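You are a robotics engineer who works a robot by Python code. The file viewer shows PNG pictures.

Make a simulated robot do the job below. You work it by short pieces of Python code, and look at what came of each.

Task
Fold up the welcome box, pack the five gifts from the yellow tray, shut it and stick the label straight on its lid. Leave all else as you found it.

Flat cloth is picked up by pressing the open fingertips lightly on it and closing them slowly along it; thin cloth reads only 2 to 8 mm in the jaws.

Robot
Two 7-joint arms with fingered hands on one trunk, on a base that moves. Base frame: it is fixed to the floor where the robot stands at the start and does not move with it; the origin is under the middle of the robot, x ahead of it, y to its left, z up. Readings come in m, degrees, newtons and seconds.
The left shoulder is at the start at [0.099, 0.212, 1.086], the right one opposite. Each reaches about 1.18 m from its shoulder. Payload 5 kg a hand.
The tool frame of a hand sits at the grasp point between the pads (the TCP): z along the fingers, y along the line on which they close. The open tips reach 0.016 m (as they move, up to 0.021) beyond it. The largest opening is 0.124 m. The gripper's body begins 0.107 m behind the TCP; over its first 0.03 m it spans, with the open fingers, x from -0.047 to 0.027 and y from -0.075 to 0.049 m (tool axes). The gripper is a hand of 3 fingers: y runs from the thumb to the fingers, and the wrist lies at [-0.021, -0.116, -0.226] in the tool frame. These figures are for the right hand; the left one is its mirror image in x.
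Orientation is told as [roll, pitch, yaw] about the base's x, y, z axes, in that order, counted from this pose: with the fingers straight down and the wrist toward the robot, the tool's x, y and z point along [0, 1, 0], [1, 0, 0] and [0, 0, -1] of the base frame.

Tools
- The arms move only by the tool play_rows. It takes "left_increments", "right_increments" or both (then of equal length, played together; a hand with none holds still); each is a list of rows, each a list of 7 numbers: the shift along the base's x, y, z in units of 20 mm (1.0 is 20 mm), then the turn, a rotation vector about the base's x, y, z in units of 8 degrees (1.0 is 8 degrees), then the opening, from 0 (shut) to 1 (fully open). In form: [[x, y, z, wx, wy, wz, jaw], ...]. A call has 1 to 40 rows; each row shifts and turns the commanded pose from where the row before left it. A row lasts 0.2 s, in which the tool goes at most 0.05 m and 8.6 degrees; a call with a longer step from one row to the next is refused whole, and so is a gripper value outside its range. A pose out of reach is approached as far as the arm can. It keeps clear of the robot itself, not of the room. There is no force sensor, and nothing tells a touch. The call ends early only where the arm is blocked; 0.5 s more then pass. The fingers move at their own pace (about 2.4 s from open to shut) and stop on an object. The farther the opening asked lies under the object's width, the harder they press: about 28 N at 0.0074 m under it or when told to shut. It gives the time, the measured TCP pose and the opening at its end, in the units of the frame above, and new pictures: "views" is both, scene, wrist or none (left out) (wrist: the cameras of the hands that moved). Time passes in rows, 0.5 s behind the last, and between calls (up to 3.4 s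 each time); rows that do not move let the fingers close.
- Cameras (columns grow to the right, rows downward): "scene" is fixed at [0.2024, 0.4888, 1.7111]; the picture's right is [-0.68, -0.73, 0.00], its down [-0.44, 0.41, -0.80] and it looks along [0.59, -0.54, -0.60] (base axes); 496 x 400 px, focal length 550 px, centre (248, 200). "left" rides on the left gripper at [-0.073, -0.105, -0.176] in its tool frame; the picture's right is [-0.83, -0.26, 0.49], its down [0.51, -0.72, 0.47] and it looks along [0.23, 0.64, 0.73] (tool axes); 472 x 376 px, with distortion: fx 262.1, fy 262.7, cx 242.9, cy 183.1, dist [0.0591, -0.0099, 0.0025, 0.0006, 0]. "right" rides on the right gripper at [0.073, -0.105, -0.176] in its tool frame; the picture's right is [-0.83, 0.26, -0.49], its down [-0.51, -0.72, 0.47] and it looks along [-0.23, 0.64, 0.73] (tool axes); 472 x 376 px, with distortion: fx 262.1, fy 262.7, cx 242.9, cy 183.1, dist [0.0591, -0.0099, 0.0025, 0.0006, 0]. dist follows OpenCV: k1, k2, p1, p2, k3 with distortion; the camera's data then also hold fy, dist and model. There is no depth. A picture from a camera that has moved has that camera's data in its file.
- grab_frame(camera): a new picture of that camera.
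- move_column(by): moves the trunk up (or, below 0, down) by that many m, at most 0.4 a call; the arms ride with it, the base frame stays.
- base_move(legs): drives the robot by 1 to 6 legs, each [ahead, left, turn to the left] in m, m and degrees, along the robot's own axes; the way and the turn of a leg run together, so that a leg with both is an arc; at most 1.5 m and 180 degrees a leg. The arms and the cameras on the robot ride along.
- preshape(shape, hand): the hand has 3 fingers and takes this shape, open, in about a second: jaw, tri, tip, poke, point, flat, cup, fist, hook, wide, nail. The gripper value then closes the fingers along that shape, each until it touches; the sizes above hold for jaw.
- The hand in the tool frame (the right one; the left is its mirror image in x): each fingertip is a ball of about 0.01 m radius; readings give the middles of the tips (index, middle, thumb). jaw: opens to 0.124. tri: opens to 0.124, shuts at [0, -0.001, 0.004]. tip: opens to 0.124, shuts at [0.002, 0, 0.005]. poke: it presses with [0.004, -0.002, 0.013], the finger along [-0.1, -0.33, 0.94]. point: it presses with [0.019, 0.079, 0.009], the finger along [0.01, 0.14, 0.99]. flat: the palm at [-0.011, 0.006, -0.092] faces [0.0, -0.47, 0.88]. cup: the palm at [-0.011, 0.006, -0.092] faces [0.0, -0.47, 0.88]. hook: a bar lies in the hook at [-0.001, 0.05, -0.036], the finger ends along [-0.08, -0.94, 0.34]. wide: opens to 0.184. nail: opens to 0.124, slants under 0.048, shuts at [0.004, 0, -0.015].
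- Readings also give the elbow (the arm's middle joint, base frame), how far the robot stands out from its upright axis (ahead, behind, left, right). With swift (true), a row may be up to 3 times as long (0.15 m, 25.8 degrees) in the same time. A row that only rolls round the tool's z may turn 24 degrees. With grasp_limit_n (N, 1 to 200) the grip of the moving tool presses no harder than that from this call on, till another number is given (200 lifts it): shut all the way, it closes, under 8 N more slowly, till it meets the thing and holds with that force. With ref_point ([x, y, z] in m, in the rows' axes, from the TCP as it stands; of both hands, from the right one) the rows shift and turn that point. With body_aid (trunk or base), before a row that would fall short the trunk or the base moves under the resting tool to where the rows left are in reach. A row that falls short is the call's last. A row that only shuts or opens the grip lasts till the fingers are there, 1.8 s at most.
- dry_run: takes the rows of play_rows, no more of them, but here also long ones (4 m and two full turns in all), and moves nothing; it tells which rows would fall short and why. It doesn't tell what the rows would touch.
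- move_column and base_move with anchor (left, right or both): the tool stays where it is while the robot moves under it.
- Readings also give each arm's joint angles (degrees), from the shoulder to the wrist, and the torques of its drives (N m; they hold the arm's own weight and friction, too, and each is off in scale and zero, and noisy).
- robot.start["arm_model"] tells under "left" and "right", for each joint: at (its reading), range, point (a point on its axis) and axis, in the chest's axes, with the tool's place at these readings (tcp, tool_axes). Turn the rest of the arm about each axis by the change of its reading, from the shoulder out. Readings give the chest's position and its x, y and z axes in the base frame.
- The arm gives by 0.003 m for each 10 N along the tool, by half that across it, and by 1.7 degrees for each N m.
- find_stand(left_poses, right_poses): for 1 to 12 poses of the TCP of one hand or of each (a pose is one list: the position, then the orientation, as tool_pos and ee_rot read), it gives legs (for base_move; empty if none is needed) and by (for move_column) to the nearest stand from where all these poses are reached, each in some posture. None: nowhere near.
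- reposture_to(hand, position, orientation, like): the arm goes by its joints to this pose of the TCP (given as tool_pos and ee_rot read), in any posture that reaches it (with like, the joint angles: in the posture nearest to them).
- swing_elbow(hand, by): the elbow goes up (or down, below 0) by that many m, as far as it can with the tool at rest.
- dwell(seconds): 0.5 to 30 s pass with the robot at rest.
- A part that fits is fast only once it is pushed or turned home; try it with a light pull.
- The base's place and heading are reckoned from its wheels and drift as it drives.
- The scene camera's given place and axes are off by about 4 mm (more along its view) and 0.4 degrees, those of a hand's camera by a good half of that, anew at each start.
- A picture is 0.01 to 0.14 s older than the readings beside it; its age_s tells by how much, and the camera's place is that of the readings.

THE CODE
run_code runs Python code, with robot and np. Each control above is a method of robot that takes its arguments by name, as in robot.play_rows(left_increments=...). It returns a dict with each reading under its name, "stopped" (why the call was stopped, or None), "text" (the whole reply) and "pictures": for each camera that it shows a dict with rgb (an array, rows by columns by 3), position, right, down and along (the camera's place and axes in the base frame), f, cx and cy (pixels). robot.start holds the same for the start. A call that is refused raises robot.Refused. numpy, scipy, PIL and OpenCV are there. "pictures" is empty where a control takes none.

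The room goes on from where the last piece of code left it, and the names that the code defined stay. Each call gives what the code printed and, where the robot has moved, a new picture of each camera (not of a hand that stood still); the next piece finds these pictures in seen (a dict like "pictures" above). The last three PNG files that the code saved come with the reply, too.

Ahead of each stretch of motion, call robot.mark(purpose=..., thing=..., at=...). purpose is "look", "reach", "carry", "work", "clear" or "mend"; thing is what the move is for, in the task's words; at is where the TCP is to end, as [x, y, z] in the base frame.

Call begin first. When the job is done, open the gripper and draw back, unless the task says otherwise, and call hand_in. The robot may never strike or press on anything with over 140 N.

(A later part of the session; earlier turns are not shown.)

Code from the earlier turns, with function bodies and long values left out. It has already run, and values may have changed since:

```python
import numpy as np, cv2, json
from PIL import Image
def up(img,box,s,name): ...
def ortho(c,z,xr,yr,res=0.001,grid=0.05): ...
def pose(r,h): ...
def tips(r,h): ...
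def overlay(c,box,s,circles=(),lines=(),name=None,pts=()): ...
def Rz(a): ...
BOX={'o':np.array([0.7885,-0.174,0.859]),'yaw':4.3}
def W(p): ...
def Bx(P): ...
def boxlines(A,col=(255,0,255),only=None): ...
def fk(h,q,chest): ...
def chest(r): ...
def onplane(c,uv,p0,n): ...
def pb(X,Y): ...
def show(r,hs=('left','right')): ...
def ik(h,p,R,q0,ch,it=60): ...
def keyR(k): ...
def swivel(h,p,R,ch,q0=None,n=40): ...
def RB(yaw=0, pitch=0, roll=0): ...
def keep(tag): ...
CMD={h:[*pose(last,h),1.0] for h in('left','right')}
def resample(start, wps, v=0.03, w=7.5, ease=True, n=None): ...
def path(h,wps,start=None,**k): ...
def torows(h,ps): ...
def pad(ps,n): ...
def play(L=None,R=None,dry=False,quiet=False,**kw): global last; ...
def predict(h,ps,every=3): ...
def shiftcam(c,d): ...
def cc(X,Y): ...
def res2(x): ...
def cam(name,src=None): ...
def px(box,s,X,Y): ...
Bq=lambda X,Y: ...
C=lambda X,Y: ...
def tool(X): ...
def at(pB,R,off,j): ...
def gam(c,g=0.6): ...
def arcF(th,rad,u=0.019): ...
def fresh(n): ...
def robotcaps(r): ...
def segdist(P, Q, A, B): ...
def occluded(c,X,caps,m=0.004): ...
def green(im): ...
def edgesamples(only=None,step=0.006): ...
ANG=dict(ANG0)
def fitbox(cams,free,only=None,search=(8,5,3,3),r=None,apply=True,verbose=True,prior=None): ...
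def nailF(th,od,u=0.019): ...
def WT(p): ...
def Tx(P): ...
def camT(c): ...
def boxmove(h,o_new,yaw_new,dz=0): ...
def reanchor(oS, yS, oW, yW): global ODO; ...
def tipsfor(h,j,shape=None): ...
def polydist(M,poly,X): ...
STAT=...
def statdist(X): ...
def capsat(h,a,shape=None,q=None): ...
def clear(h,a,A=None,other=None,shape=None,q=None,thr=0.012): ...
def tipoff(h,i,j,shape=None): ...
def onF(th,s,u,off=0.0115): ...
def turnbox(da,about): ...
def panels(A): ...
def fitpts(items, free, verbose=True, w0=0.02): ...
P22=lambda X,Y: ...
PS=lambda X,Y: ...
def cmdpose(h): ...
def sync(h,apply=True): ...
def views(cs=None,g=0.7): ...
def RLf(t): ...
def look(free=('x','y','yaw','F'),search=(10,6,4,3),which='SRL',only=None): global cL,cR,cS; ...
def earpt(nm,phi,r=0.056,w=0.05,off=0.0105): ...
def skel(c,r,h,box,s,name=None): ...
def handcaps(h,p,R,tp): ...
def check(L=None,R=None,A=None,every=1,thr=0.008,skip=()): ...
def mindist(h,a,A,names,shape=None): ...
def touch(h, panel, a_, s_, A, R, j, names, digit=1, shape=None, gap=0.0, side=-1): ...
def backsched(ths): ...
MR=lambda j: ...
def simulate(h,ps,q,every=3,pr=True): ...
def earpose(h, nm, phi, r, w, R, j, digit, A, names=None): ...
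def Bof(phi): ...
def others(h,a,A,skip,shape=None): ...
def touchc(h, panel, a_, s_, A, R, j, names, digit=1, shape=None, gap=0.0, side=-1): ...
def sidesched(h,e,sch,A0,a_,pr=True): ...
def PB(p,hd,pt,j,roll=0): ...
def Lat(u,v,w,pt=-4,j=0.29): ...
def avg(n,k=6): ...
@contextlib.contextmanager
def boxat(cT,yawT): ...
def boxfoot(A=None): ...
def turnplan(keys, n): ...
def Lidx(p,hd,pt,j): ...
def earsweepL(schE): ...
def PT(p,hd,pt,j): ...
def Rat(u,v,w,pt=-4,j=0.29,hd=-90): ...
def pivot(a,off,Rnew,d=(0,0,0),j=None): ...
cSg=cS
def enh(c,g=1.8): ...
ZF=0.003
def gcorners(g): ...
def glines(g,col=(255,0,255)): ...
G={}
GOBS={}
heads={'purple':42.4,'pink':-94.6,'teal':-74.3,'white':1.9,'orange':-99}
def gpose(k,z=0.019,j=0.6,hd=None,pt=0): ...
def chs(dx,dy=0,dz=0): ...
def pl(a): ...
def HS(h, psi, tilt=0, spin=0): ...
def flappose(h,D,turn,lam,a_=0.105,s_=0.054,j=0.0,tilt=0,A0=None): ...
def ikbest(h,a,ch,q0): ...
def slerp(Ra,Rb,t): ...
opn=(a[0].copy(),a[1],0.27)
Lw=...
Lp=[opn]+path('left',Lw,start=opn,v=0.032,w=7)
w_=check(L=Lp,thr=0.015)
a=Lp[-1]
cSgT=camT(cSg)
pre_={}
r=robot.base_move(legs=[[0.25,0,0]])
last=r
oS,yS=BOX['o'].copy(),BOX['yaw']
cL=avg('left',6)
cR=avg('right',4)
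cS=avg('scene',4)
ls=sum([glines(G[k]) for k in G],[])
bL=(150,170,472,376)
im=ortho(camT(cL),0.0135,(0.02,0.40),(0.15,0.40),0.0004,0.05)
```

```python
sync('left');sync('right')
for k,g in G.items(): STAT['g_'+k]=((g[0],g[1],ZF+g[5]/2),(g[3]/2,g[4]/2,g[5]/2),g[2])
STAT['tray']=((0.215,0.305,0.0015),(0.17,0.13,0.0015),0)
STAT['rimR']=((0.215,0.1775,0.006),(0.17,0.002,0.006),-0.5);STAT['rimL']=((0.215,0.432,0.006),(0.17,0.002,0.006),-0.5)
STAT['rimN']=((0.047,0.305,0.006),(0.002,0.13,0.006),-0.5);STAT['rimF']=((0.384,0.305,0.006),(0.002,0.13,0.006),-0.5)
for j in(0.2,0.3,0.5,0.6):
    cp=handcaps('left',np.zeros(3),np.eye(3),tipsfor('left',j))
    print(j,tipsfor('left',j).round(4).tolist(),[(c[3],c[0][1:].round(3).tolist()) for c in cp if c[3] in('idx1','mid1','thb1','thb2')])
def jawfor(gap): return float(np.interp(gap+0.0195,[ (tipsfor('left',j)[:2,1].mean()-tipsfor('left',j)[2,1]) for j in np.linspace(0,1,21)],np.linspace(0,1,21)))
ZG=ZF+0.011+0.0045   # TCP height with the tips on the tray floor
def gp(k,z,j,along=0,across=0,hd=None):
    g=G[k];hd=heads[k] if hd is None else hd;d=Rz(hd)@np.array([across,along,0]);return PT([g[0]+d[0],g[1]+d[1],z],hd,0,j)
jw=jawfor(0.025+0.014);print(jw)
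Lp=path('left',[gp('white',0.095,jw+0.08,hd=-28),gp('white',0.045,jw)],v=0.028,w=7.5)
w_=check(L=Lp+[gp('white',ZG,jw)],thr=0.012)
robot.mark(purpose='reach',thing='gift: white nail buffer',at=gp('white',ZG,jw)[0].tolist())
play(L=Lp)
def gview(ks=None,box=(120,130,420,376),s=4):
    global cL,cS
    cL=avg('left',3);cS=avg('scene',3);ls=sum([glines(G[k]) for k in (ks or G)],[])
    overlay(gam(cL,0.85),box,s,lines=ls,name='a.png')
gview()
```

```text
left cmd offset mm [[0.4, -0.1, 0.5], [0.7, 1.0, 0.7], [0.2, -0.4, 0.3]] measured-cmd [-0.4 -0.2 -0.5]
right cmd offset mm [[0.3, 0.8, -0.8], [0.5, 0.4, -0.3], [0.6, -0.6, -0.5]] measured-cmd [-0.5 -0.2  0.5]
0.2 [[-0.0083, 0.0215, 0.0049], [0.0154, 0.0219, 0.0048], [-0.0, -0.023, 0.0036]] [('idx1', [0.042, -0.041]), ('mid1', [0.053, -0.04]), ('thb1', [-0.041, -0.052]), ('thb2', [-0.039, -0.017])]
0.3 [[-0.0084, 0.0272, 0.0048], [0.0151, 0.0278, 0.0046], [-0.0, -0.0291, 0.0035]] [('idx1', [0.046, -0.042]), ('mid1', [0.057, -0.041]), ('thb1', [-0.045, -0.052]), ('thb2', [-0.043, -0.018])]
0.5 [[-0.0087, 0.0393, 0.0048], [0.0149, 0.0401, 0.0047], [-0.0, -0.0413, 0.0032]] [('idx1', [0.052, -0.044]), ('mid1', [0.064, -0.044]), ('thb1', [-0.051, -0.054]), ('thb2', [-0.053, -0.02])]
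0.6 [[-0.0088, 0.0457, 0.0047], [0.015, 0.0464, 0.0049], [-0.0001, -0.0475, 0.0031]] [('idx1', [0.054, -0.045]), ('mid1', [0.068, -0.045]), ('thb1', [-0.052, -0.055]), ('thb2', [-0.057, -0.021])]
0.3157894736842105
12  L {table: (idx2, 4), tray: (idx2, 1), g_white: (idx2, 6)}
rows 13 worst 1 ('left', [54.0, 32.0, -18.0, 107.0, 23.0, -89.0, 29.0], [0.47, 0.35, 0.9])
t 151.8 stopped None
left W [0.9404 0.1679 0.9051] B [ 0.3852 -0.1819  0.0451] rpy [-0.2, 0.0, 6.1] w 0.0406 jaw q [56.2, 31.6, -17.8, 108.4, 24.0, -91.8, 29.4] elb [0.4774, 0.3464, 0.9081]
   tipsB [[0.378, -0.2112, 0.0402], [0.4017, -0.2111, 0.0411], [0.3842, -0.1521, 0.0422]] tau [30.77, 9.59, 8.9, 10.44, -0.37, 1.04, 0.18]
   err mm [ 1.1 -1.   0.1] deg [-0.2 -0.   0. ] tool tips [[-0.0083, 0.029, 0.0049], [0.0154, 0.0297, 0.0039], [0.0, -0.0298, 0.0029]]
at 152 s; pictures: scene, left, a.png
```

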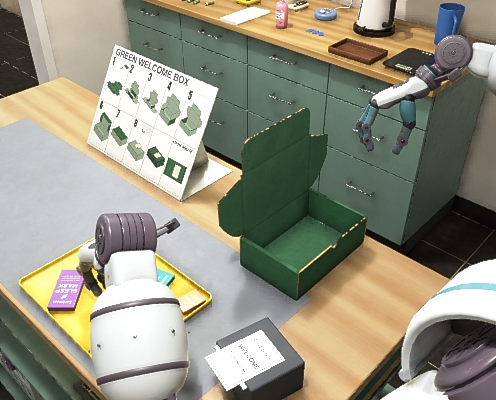

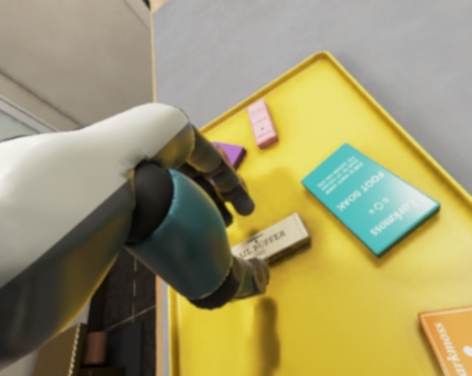

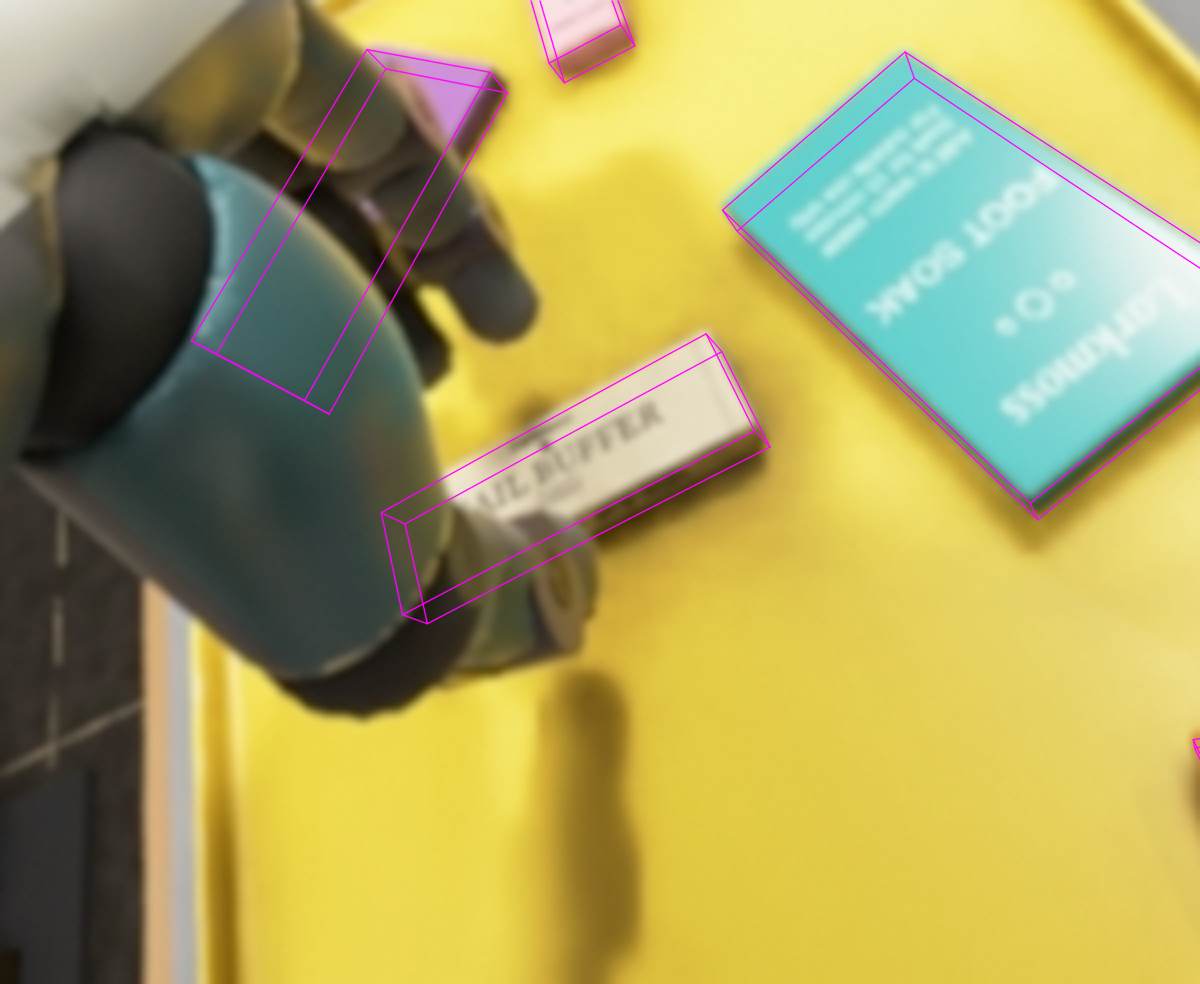

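```python
robot.mark(purpose='reach',thing='gift: white nail buffer',at=gp('white',ZG-0.001,jw)[0].tolist())
a=gp('white',ZG-0.001,jw)
r=play(L=path('left',[a],n=3));print(Tx(tips(r,'left')).round(4))
r=play(L=[(a[0],a[1],0.0)],grasp_limit_n=12);print(Tx(tips(r,'left')).round(4))
gview()
```

```text
t 152.9 stopped None
left W [0.9386 0.1669 0.8812] B [ 0.3844 -0.1801  0.0212] rpy [-0.3, -0.1, 6.1] w 0.0407 jaw q [54.2, 31.4, -18.1, 107.6, 22.9, -89.1, 29.4] elb [0.4664, 0.3442, 0.9001]
   tipsB [[0.3771, -0.2093, 0.0164], [0.4008, -0.2092, 0.0173], [0.3837, -0.1495, 0.0185]] tau [26.54, 9.85, 6.77, 9.18, -0.07, 0.4, 0.11]
   err mm [-0.7 -2.   3.7] deg [-0.3 -0.1  0. ] tool tips [[-0.0083, 0.029, 0.0049], [0.0154, 0.0297, 0.0039], [0.0004, -0.0306, 0.0026]]
[[0.2117 0.3177 0.0164]
 [0.2116 0.3414 0.0173]
 [0.1519 0.3244 0.0185]]
t 153.6 stopped None
left W [0.9379 0.1677 0.8786] B [ 0.3852 -0.1794  0.0186] rpy [-0.3, 0.1, 6.1] w 0.0321 jaw q [54.2, 31.4, -18.1, 107.6, 23.0, -89.3, 29.4] elb [0.4653, 0.3452, 0.9011]
   tipsB [[0.3781, -0.2037, 0.0139], [0.401, -0.2019, 0.0136], [0.3836, -0.1504, 0.014]] tau [27.29, 9.1, 7.08, 8.06, -0.56, 0.81, 0.14]
   err mm [-1.4 -1.2  1.1] deg [-0.3  0.1  0. ] tool tips [[-0.008, 0.024, 0.0047], [0.015, 0.023, 0.0049], [-0.0006, -0.029, 0.0047]]
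[[0.2061 0.3187 0.0139]
 [0.2043 0.3416 0.0136]
 [0.1528 0.3243 0.014 ]]
at 154 s; pictures: scene, left, a.png
```

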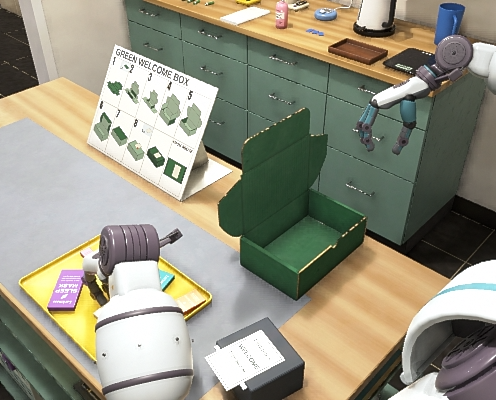

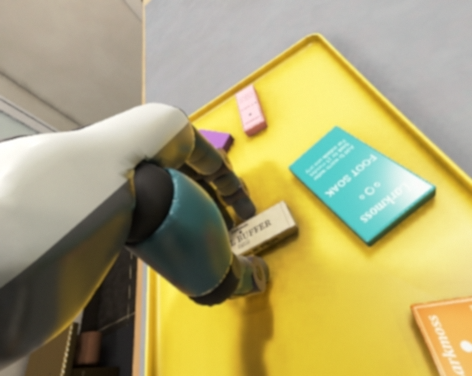

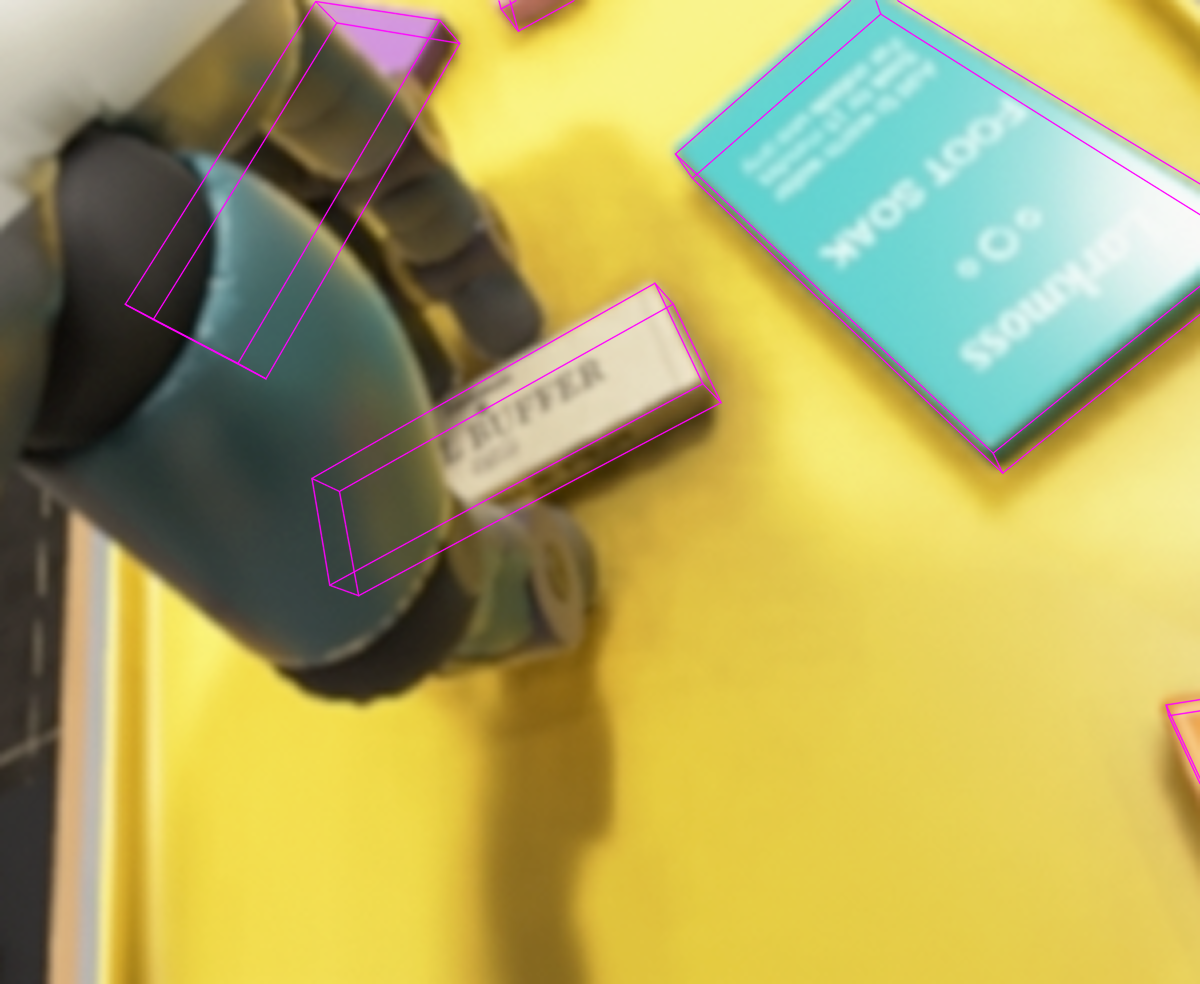

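```python
def rd(t=0.5,hs=('left',)):
    global last
    last=robot.dwell(seconds=t)
    for h in hs: print(h,'w',last[h+'_width'],'tool tips',last[h+'_fingertips'],'T',Tx(tips(last,h)).round(4).tolist(),'err',((pose(last,h)[0]-CMD[h][0])*1000).round(1),'tau',last[h+'_joint torques'])
rd()
```

```text
left w 0.0201 tool tips [[-0.0079, 0.0165, 0.0051], [0.0145, 0.0185, 0.0045], [0.0001, -0.0262, 0.0037]] T [[0.1984, 0.3185, 0.0137], [0.1997, 0.341, 0.0143], [0.1555, 0.3251, 0.0153]] err [-1.5 -1.2  1.4] tau [26.71, 9.53, 7.01, 8.09, -0.68, 0.95, 0.13]
at 154 s; pictures: scene, left
```

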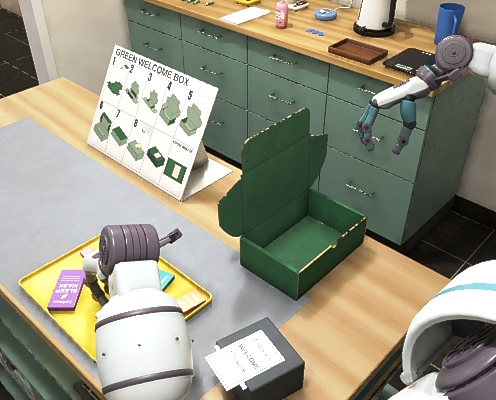

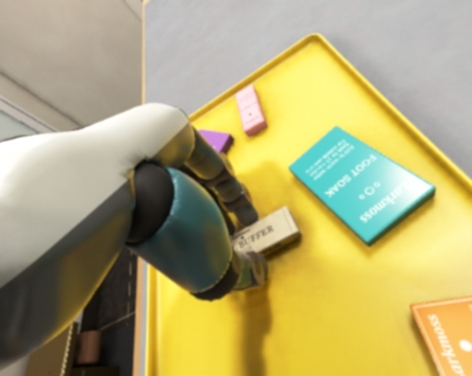

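```python
ANG.update(F=88.5,B=88,L=1)
ZB=0.003+0.0165
def carry(k,a0,place,zplace,hdB=-90,via=None,jheld=0.2):
    # a0: grasp pose; returns lift rows, carry rows, lowering rows
    lift=[(a0[0]+[0,0,z],a0[1],0.0) for z in(0.004,0.012,0.026)]
    g=Tx(a0[0]);R1=RB(hdB,0);over=(W([place[0],place[1],0.108]),R1,0.0)
    P=[WT([g[0]-0.015,g[1]-0.003,0.085]),WT([min(g[0]*0.5+0.0,0.12),(g[1]+0.22)/2,0.118]),WT([0.002,0.185,0.122]),W([0.115,place[1]+0.006,0.12]),over[0]] if via is None else [WT(v) for v in via]+[W([0.115,place[1]+0.006,0.12]),over[0]]
    d=np.cumsum([np.linalg.norm(b-a) for a,b in zip([lift[-1][0]]+P,P)]);t=np.clip(d/d[-2],0,1)
    w=[(p,slerp(a0[1],R1,x),0.0) for p,x in zip(P,t)]
    w+=[(W([place[0],place[1],zplace+0.012]),R1,0.0)]
    rows=path('left',w,start=lift[-1],v=0.034,w=7.5)
    low=[(W([place[0],place[1],zplace+0.004]),R1,0.0),(W([place[0],place[1],zplace]),R1,0.0)]
    return lift,rows,low
def withj(ps,j): return [(p[0],p[1],j) for p in ps]
STAT.pop('g_white')
a0=tuple(CMD['left'])
lift,rows,low=carry('white',a0,(0.054,0.002),ZB+0.001)
check(L=withj(lift+rows+low,0.2),thr=0.014)
robot.mark(purpose='carry',thing='gift: white nail buffer',at=low[-1][0].tolist())
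play(L=lift)
gview()
```

```text
0  L {table: (idx2, 7), tray: (idx2, 4)}
1  L {tray: (idx2, 12)}
8  L {table: (fore, 2)}
9  L {table: (fore, -1)}
20  L {table: (idx2, 10), base: (idx2, 8)}
21  L {table: (idx2, 6), label: (fore, 14), base: (idx2, 4)}
rows 22 worst -1 ('left', [79.0, 23.0, -71.0, 121.0, 22.0, -105.0, 80.0], [0.61, 0.26, 0.98])
t 155.1 stopped None
left W [0.9387 0.1683 0.9033] B [ 0.3858 -0.1803  0.0433] rpy [-0.2, -0.1, 6.0] w 0.0192 jaw q [55.9, 31.5, -17.7, 108.6, 23.8, -91.7, 29.3] elb [0.4769, 0.3457, 0.9058]
   tipsB [[0.3774, -0.1975, 0.039], [0.4019, -0.1984, 0.0396], [0.3849, -0.157, 0.0391]] tau [32.18, 10.18, 9.7, 10.82, -0.49, 1.11, 0.2]
   err mm [-0.6 -0.6 -0.2] deg [-0.2 -0.1 -0.1] tool tips [[-0.0089, 0.0169, 0.0044], [0.0155, 0.0187, 0.0037], [-0.0001, -0.0233, 0.0042]]
at 155 s; pictures: scene, left, a.png
```

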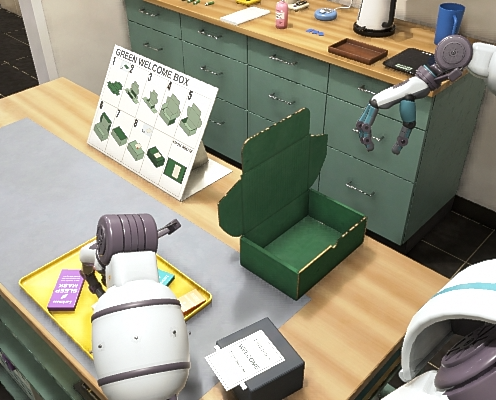

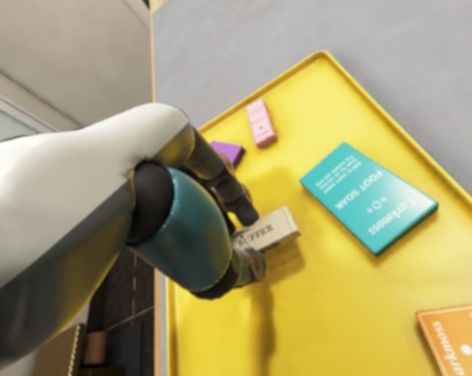

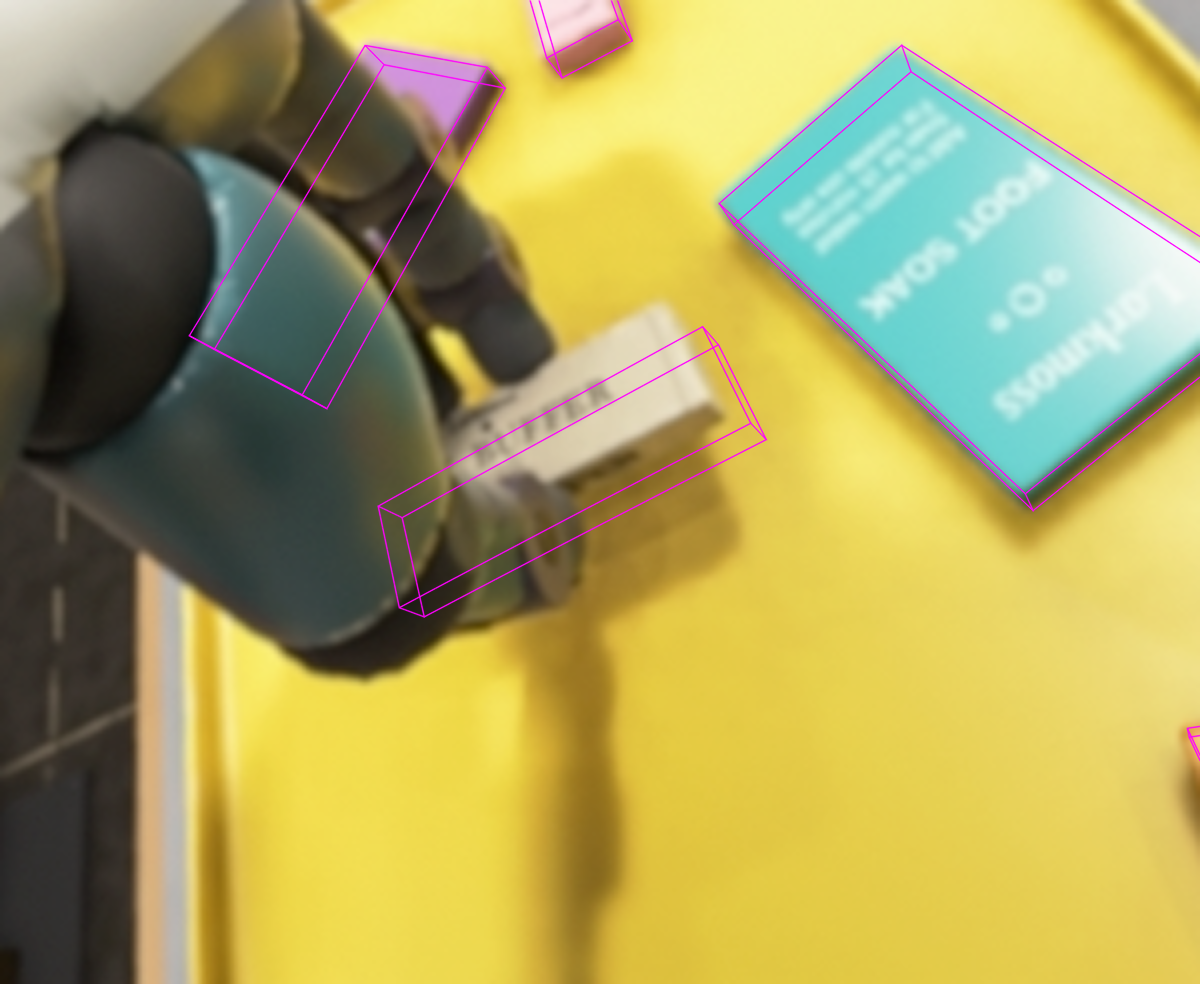

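```python
ch=chest(last);a=tuple(CMD['left'])
sw=swivel('left',a[0],a[1],ch,q0=np.array(last['left_joint angles']))
def armcaps(h,q):
    pts=fk(h,q,chest(last))[2];return pts
def armclear(h,ps,q):
    out=[]
    for p in ps:
        q,e,pts=ik(h,p[0],p[1],q,chest(last))
        X=np.r_[np.linspace(pts[3],pts[5],8),np.linspace(pts[1],pts[3],6)];d=statdist(X);out.append((min(d[k].min() for k in('table','label','dispenser'))-0.07,e,q,pts[3]))
    return out
for zt in(0.97,1.03,1.1,1.17):
    s_=min(sw,key=lambda x:abs(x[1][2]-zt));o=armclear('left',rows+low,s_[0])
    print(s_[1].round(2),s_[0].round(0),'min clear',round(min(x[0] for x in o),3),'e',round(max(x[1] for x in o),3),'end',o[-1][2].round(0),o[-1][3].round(2),'mid',o[9][2].round(0),o[9][3].round(2))
```

```text
[0.48 0.41 0.97] [ 62.  42. -31. 109.  32. -86.  41.] min clear 0.008 e 0.0 end [  79.   23.  -71.  121.   22. -105.   80.] [0.61 0.26 0.98] mid [  72.   33.  -48.  133.   29. -113.   65.] [0.56 0.34 0.98]
[0.49 0.46 1.04] [ 72.  51. -47. 109.  38. -79.  50.] min clear 0.006 e 0.0 end [  79.   23.  -71.  121.   22. -105.   79.] [0.61 0.26 0.98] mid [  77.   36.  -54.  133.   33. -110.   71.] [0.57 0.37 1.01]
[0.5  0.48 1.1 ] [ 84.  56. -64. 109.  42. -73.  58.] min clear 0.043 e 0.0 end [  86.   25.  -78.  121.   27. -102.   86.] [0.63 0.27 1.03] mid [  89.   42.  -67.  133.   40. -103.   80.] [0.59 0.4  1.09]
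[0.51 0.49 1.16] [ 97.  58. -81. 109.  46. -67.  64.] min clear 0.096 e 0.0 end [ 97.  26. -89. 121.  34. -97.  95.] [0.66 0.28 1.1 ] mid [102.  44. -81. 133.  45. -96.  88.] [0.6  0.41 1.16]
at 155 s; pictures: none, as the robot has not moved
```

```python
robot.mark(purpose='carry',thing='gift: white nail buffer',at=low[-1][0].tolist())
r=robot.swing_elbow(hand='left',by=0.25);last=r;show(r,['left']);sync('left',apply=False)
o=armclear('left',rows+low,np.array(last['left_joint angles']));print(round(min(x[0] for x in o),3))
w_=check(L=withj(rows+low,0.2),thr=0.014)
if min(x[0] for x in o)>0.05 and last['left_width']>0.012:
    play(L=rows)
    look(free=('x','y','yaw'),search=(4,3),which='SR')
```

```text
t 157.6 stopped None
left W [0.9387 0.167  0.9029] B [ 0.3845 -0.1802  0.0429] rpy [-0.1, -0.1, 6.0] w 0.0192 jaw q [94.9, 57.9, -78.0, 108.5, 44.9, -68.1, 63.0] elb [0.5091, 0.4897, 1.1511]
   tipsB [[0.3761, -0.1974, 0.0385], [0.4006, -0.1983, 0.0392], [0.3836, -0.1569, 0.0387]] tau [33.81, 5.5, 16.87, 3.84, -0.89, 0.75, 0.21]
left cmd offset mm [[0.2, -0.6, -0.9], [-0.6, -0.1, -0.6], [0.5, -0.5, -0.1]] measured-cmd [-0.7 -1.5 -0.1]
0.087
17  L {table: (idx2, 10), base: (idx2, 8)}
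18  L {table: (idx2, 6), base: (idx2, 4)}
rows 19 worst 4 ('left', [95.0, 26.0, -87.0, 121.0, 33.0, -98.0, 94.0], [0.66, 0.28, 1.09])
t 162.0 stopped None
left W [ 0.7816 -0.1763  0.8941] B [0.0532 0.0009 0.0341] rpy [-0.1, -0.1, 4.4] w 0.0192 jaw q [95.2, 25.5, -86.3, 120.7, 33.7, -98.8, 93.6] elb [0.6642, 0.2776, 1.0919]
   tipsB [[0.0443, -0.0161, 0.0297], [0.0688, -0.0178, 0.0304], [0.0529, 0.0241, 0.0299]] tau [36.04, -3.59, 14.89, 5.93, -1.15, -0.15, 0.16]
   err mm [ 1.2 -0.8  1.6] deg [-0.1 -0.1  0.3] tool tips [[-0.0089, 0.0169, 0.0044], [0.0155, 0.0187, 0.0037], [-0.0001, -0.0233, 0.0042]]
fit {'x': (0.3, 0.1), 'y': (-0.8, 0.2), 'yaw': (-0.0, 0.1)} n [267, 327] med 0.78
T [ 0.0017 -0.0597  0.    ] 94.1 L [[0.045, -0.016, 0.03], [0.07, -0.018, 0.03], [0.054, 0.024, 0.03]] R [[-0.256, -0.011, 0.165], [-0.276, -0.023, 0.155], [-0.292, 0.037, 0.161]]
at 162 s; pictures: scene, left, a.png, b.png, c.png
```

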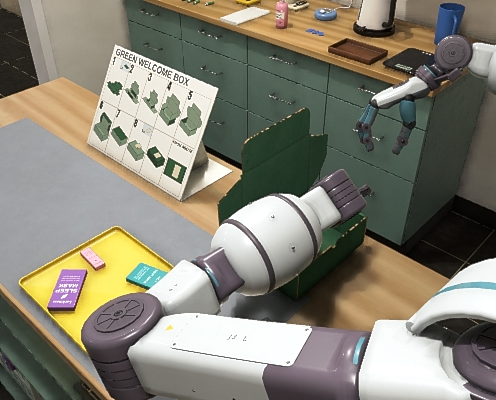

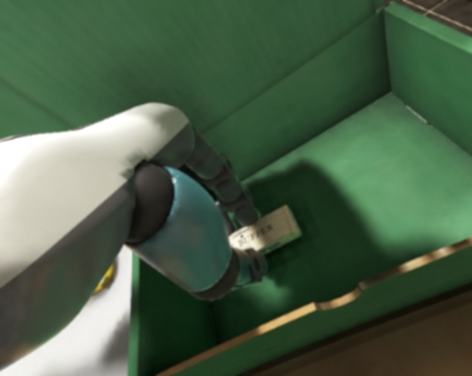

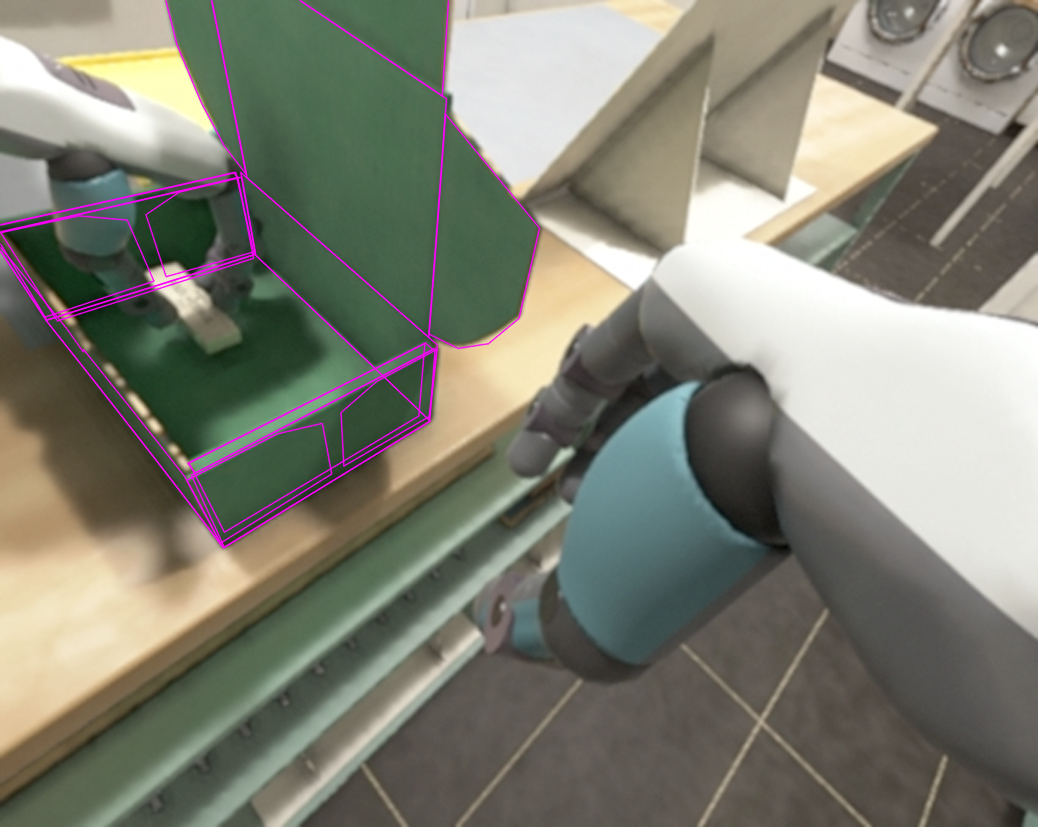

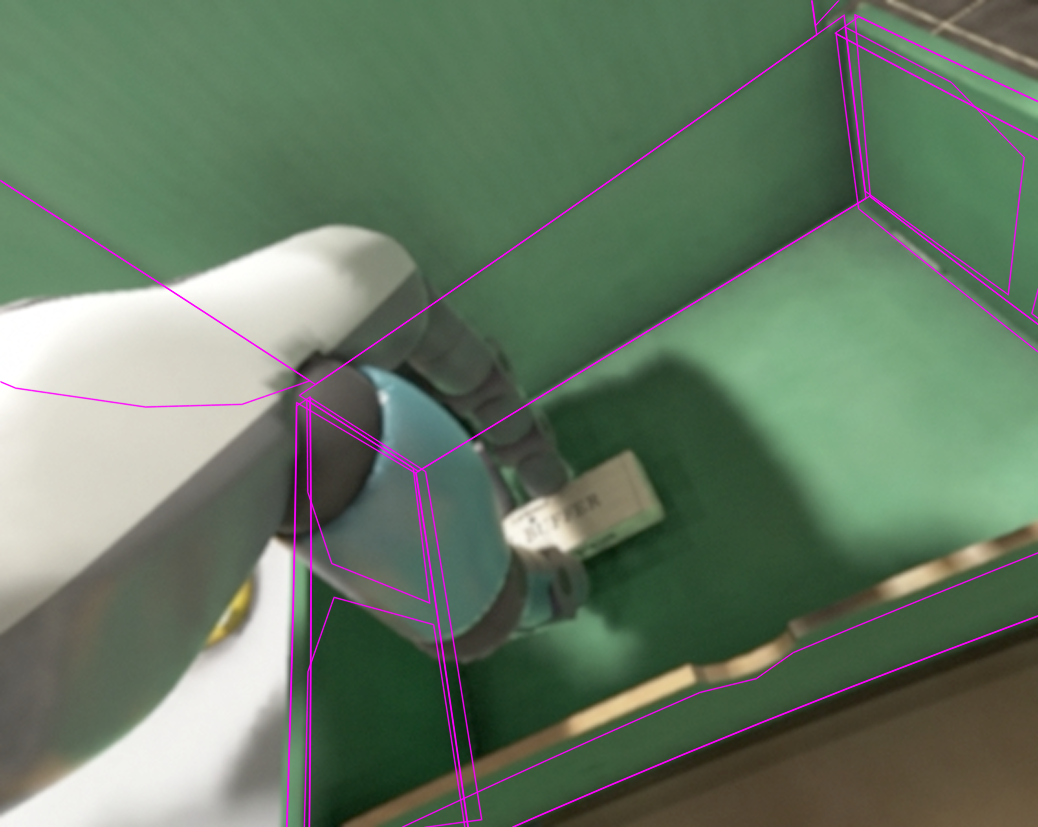

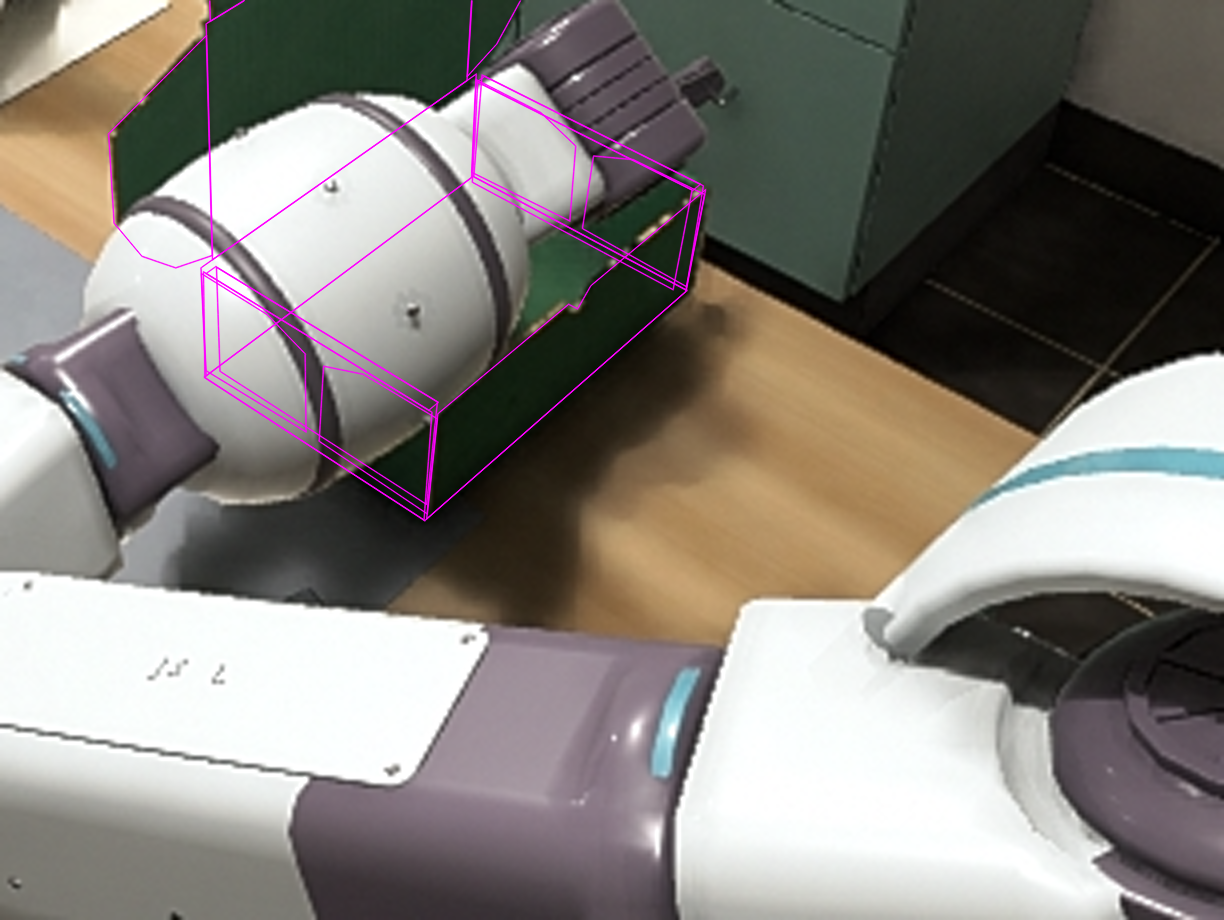

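```python
def goto(k,a0,j,along=0,across=0,hd=None,zh=0.046):
    # from inside the box to a hover over gift k
    hov=gp(k,zh,j,along,across,hd);g=Tx(hov[0]);b=Bx(a0[0])
    P=[W([b[0],b[1],0.06]),W([b[0]+0.004,b[1],0.108]),W([max(0.115,b[0]+0.03),b[1]+0.004,0.12]),WT([0.002,0.185,0.12]),WT([min(g[0]*0.5,0.12),(g[1]+0.22)/2,0.112]),WT([g[0]-0.012,g[1]-0.002,0.078]),hov[0]]
    d=np.r_[0,0,np.cumsum([np.linalg.norm(y-x) for x,y in zip(P[1:],P[2:])])];t=np.clip((d-0.05)/(d[-2]-0.05),0,1)
    return path('left',[(p,slerp(a0[1],hov[1],x),a0[2]+(j-a0[2])*x) for p,x in zip(P,t)],start=a0,v=0.036,w=7.5)
def setdown(k,low,jopen,name):
    robot.mark(purpose='carry',thing=name,at=low[-1][0].tolist())
    r=play(L=low,quiet=True);print('set: err',((pose(r,'left')[0]-CMD['left'][0])*1000).round(1),Bx(tips(r,'left')).round(4).tolist())
    a=low[-1];opn=(a[0],a[1],jopen)
    robot.mark(purpose='clear',thing=name,at=a[0].tolist())
    r=play(L=[opn,opn],quiet=True);print('open',r['left_width'],r['left_fingertips'],r['clock'])
    return opn
low=[(W([0.054,0.002,z]),RB(-90,0),0.0) for z in(0.025,0.0208)]
opn=setdown('white',low,0.3,'gift: white nail buffer')
jp=jawfor(0.0543+0.014)
rows=goto('purple',opn,jp)
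w_=check(L=rows,thr=0.014);print(round(min(x[0] for x in armclear('left',rows,np.array(last['left_joint angles']))),3))
look(free=None)
```

```text
set: err [ 1.5 -1.8  0.1] [[0.0433, -0.0163, 0.0165], [0.0678, -0.018, 0.0172], [0.0519, 0.0239, 0.0167]]
open 0.0349 [[-0.009, 0.028, 0.0045], [0.0165, 0.0284, 0.004], [0.0002, -0.0303, 0.0037]] 164.4
0  L {B: (mid0, 14), L: (mid0, 14)}
rows 19 worst 14 ('left', [98.0, 44.0, -77.0, 87.0, 40.0, -89.0, 89.0], [0.59, 0.41, 1.14])
0.099
T [ 0.0017 -0.0597  0.    ] 94.1 L [[0.043, -0.027, 0.017], [0.069, -0.028, 0.017], [0.052, 0.031, 0.017]] R [[-0.256, -0.011, 0.165], [-0.276, -0.023, 0.155], [-0.292, 0.037, 0.161]]
at 164 s; pictures: scene, left, a.png, b.png, c.png
```

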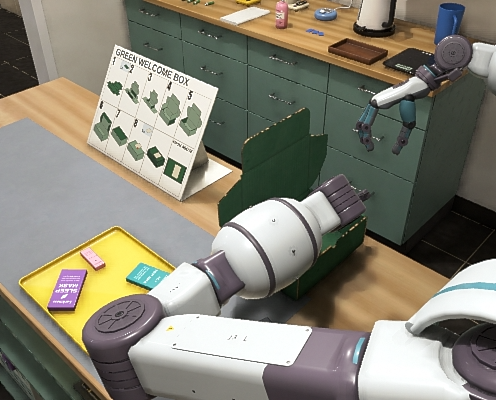

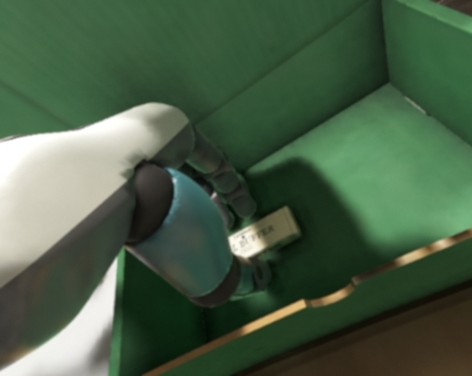

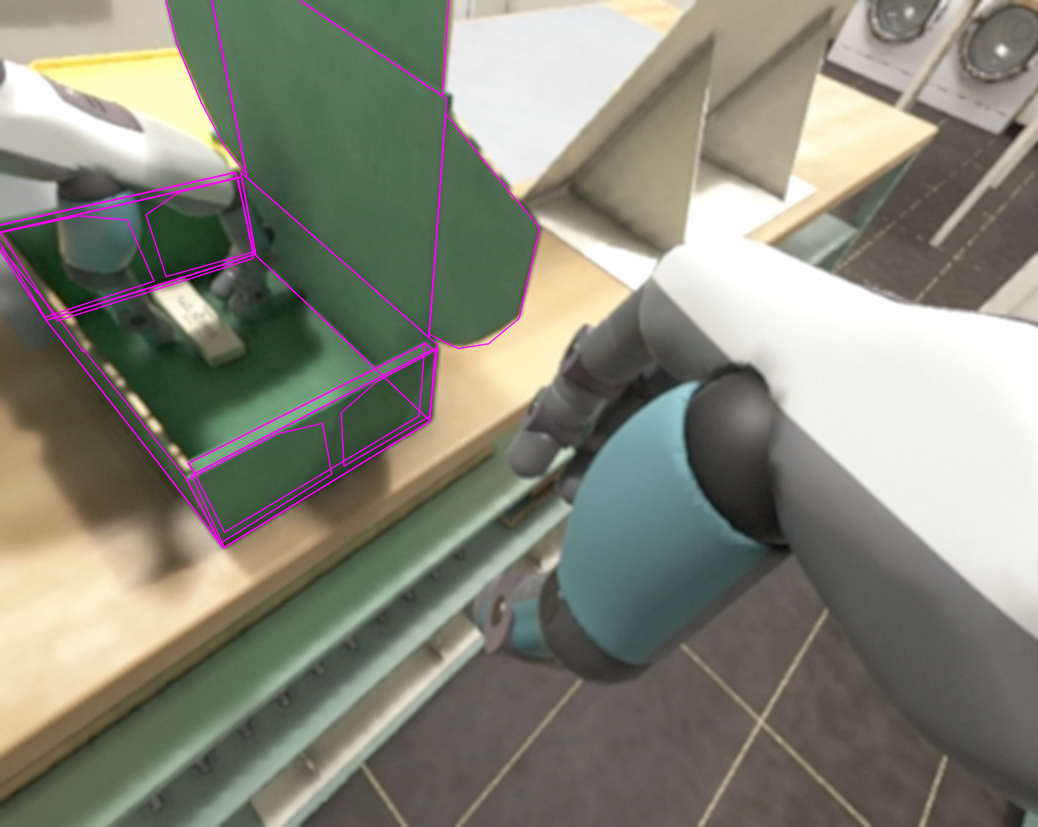

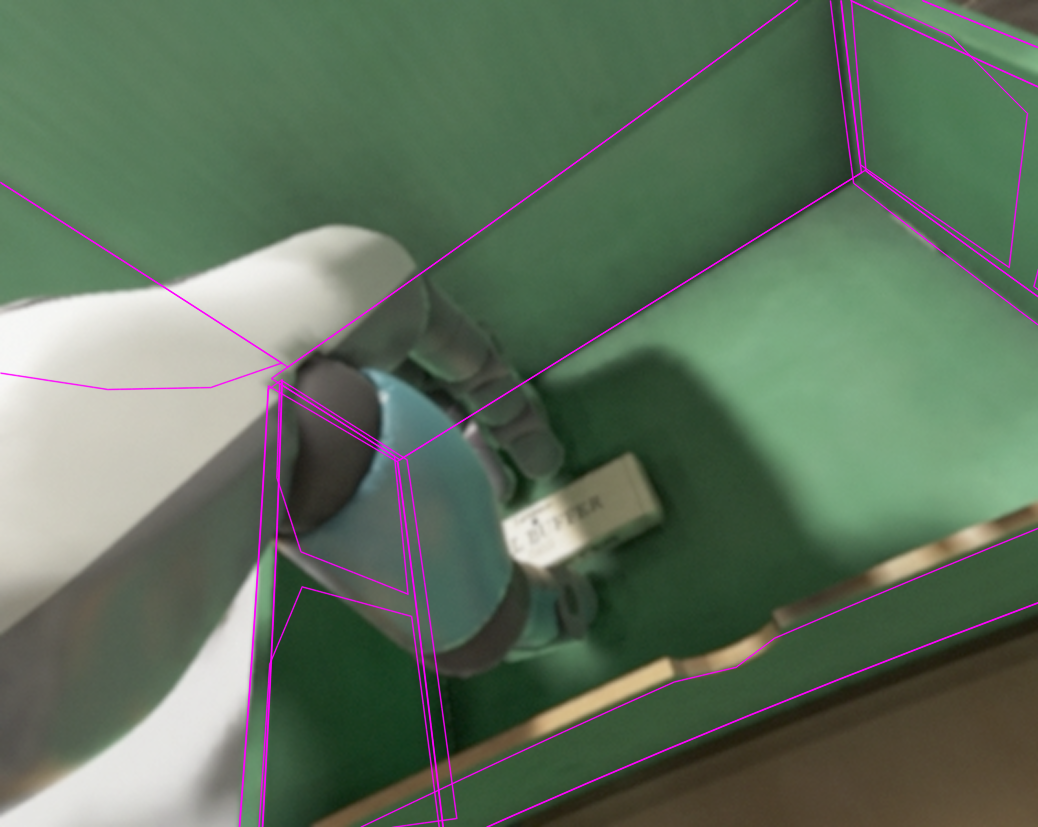

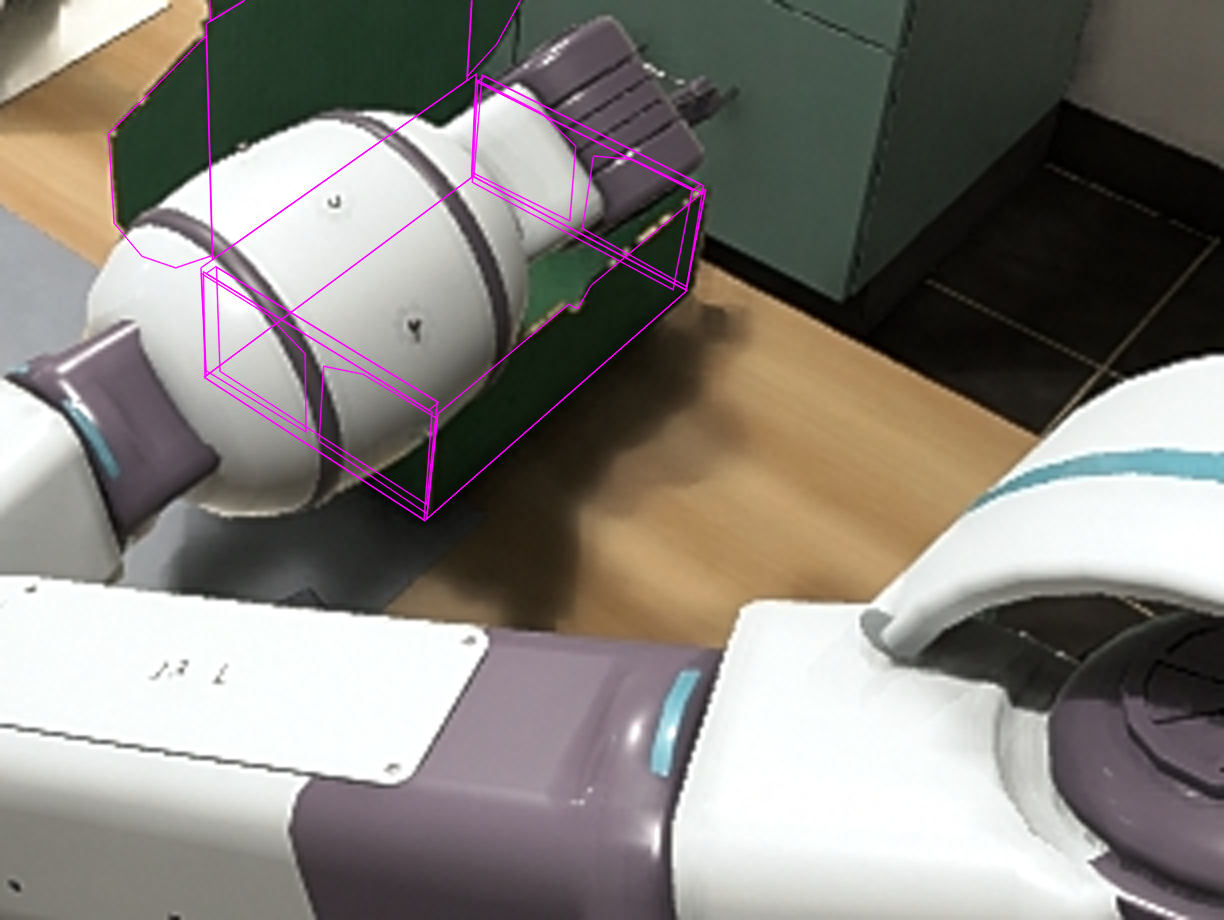

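```python
robot.mark(purpose='reach',thing='gift: purple sleep mask',at=gp('purple',ZG,jp)[0].tolist())
play(L=rows)
gview(['purple','pink','teal'],box=(100,80,420,360),s=3.8)
```

```text
t 168.8 stopped None
left W [1.0446 0.2149 0.9052] B [ 0.4256 -0.2889  0.0452] rpy [-0.1, 0.1, 46.7] w 0.0679 jaw q [97.8, 43.9, -76.4, 86.6, 39.9, -88.4, 88.4] elb [0.5947, 0.4088, 1.1428]
   tipsB [[0.4493, -0.3269, 0.0401], [0.4673, -0.3106, 0.0411], [0.3951, -0.2555, 0.0413]] tau [40.73, 2.71, 15.72, 4.12, -1.35, 0.18, 0.21]
   err mm [ 1.4 -2.  -0.8] deg [-0.1 -0.   0.1] tool tips [[-0.0084, 0.044, 0.005], [0.0159, 0.0442, 0.004], [0.0002, -0.0452, 0.004]]
at 169 s; pictures: scene, left, a.png
```

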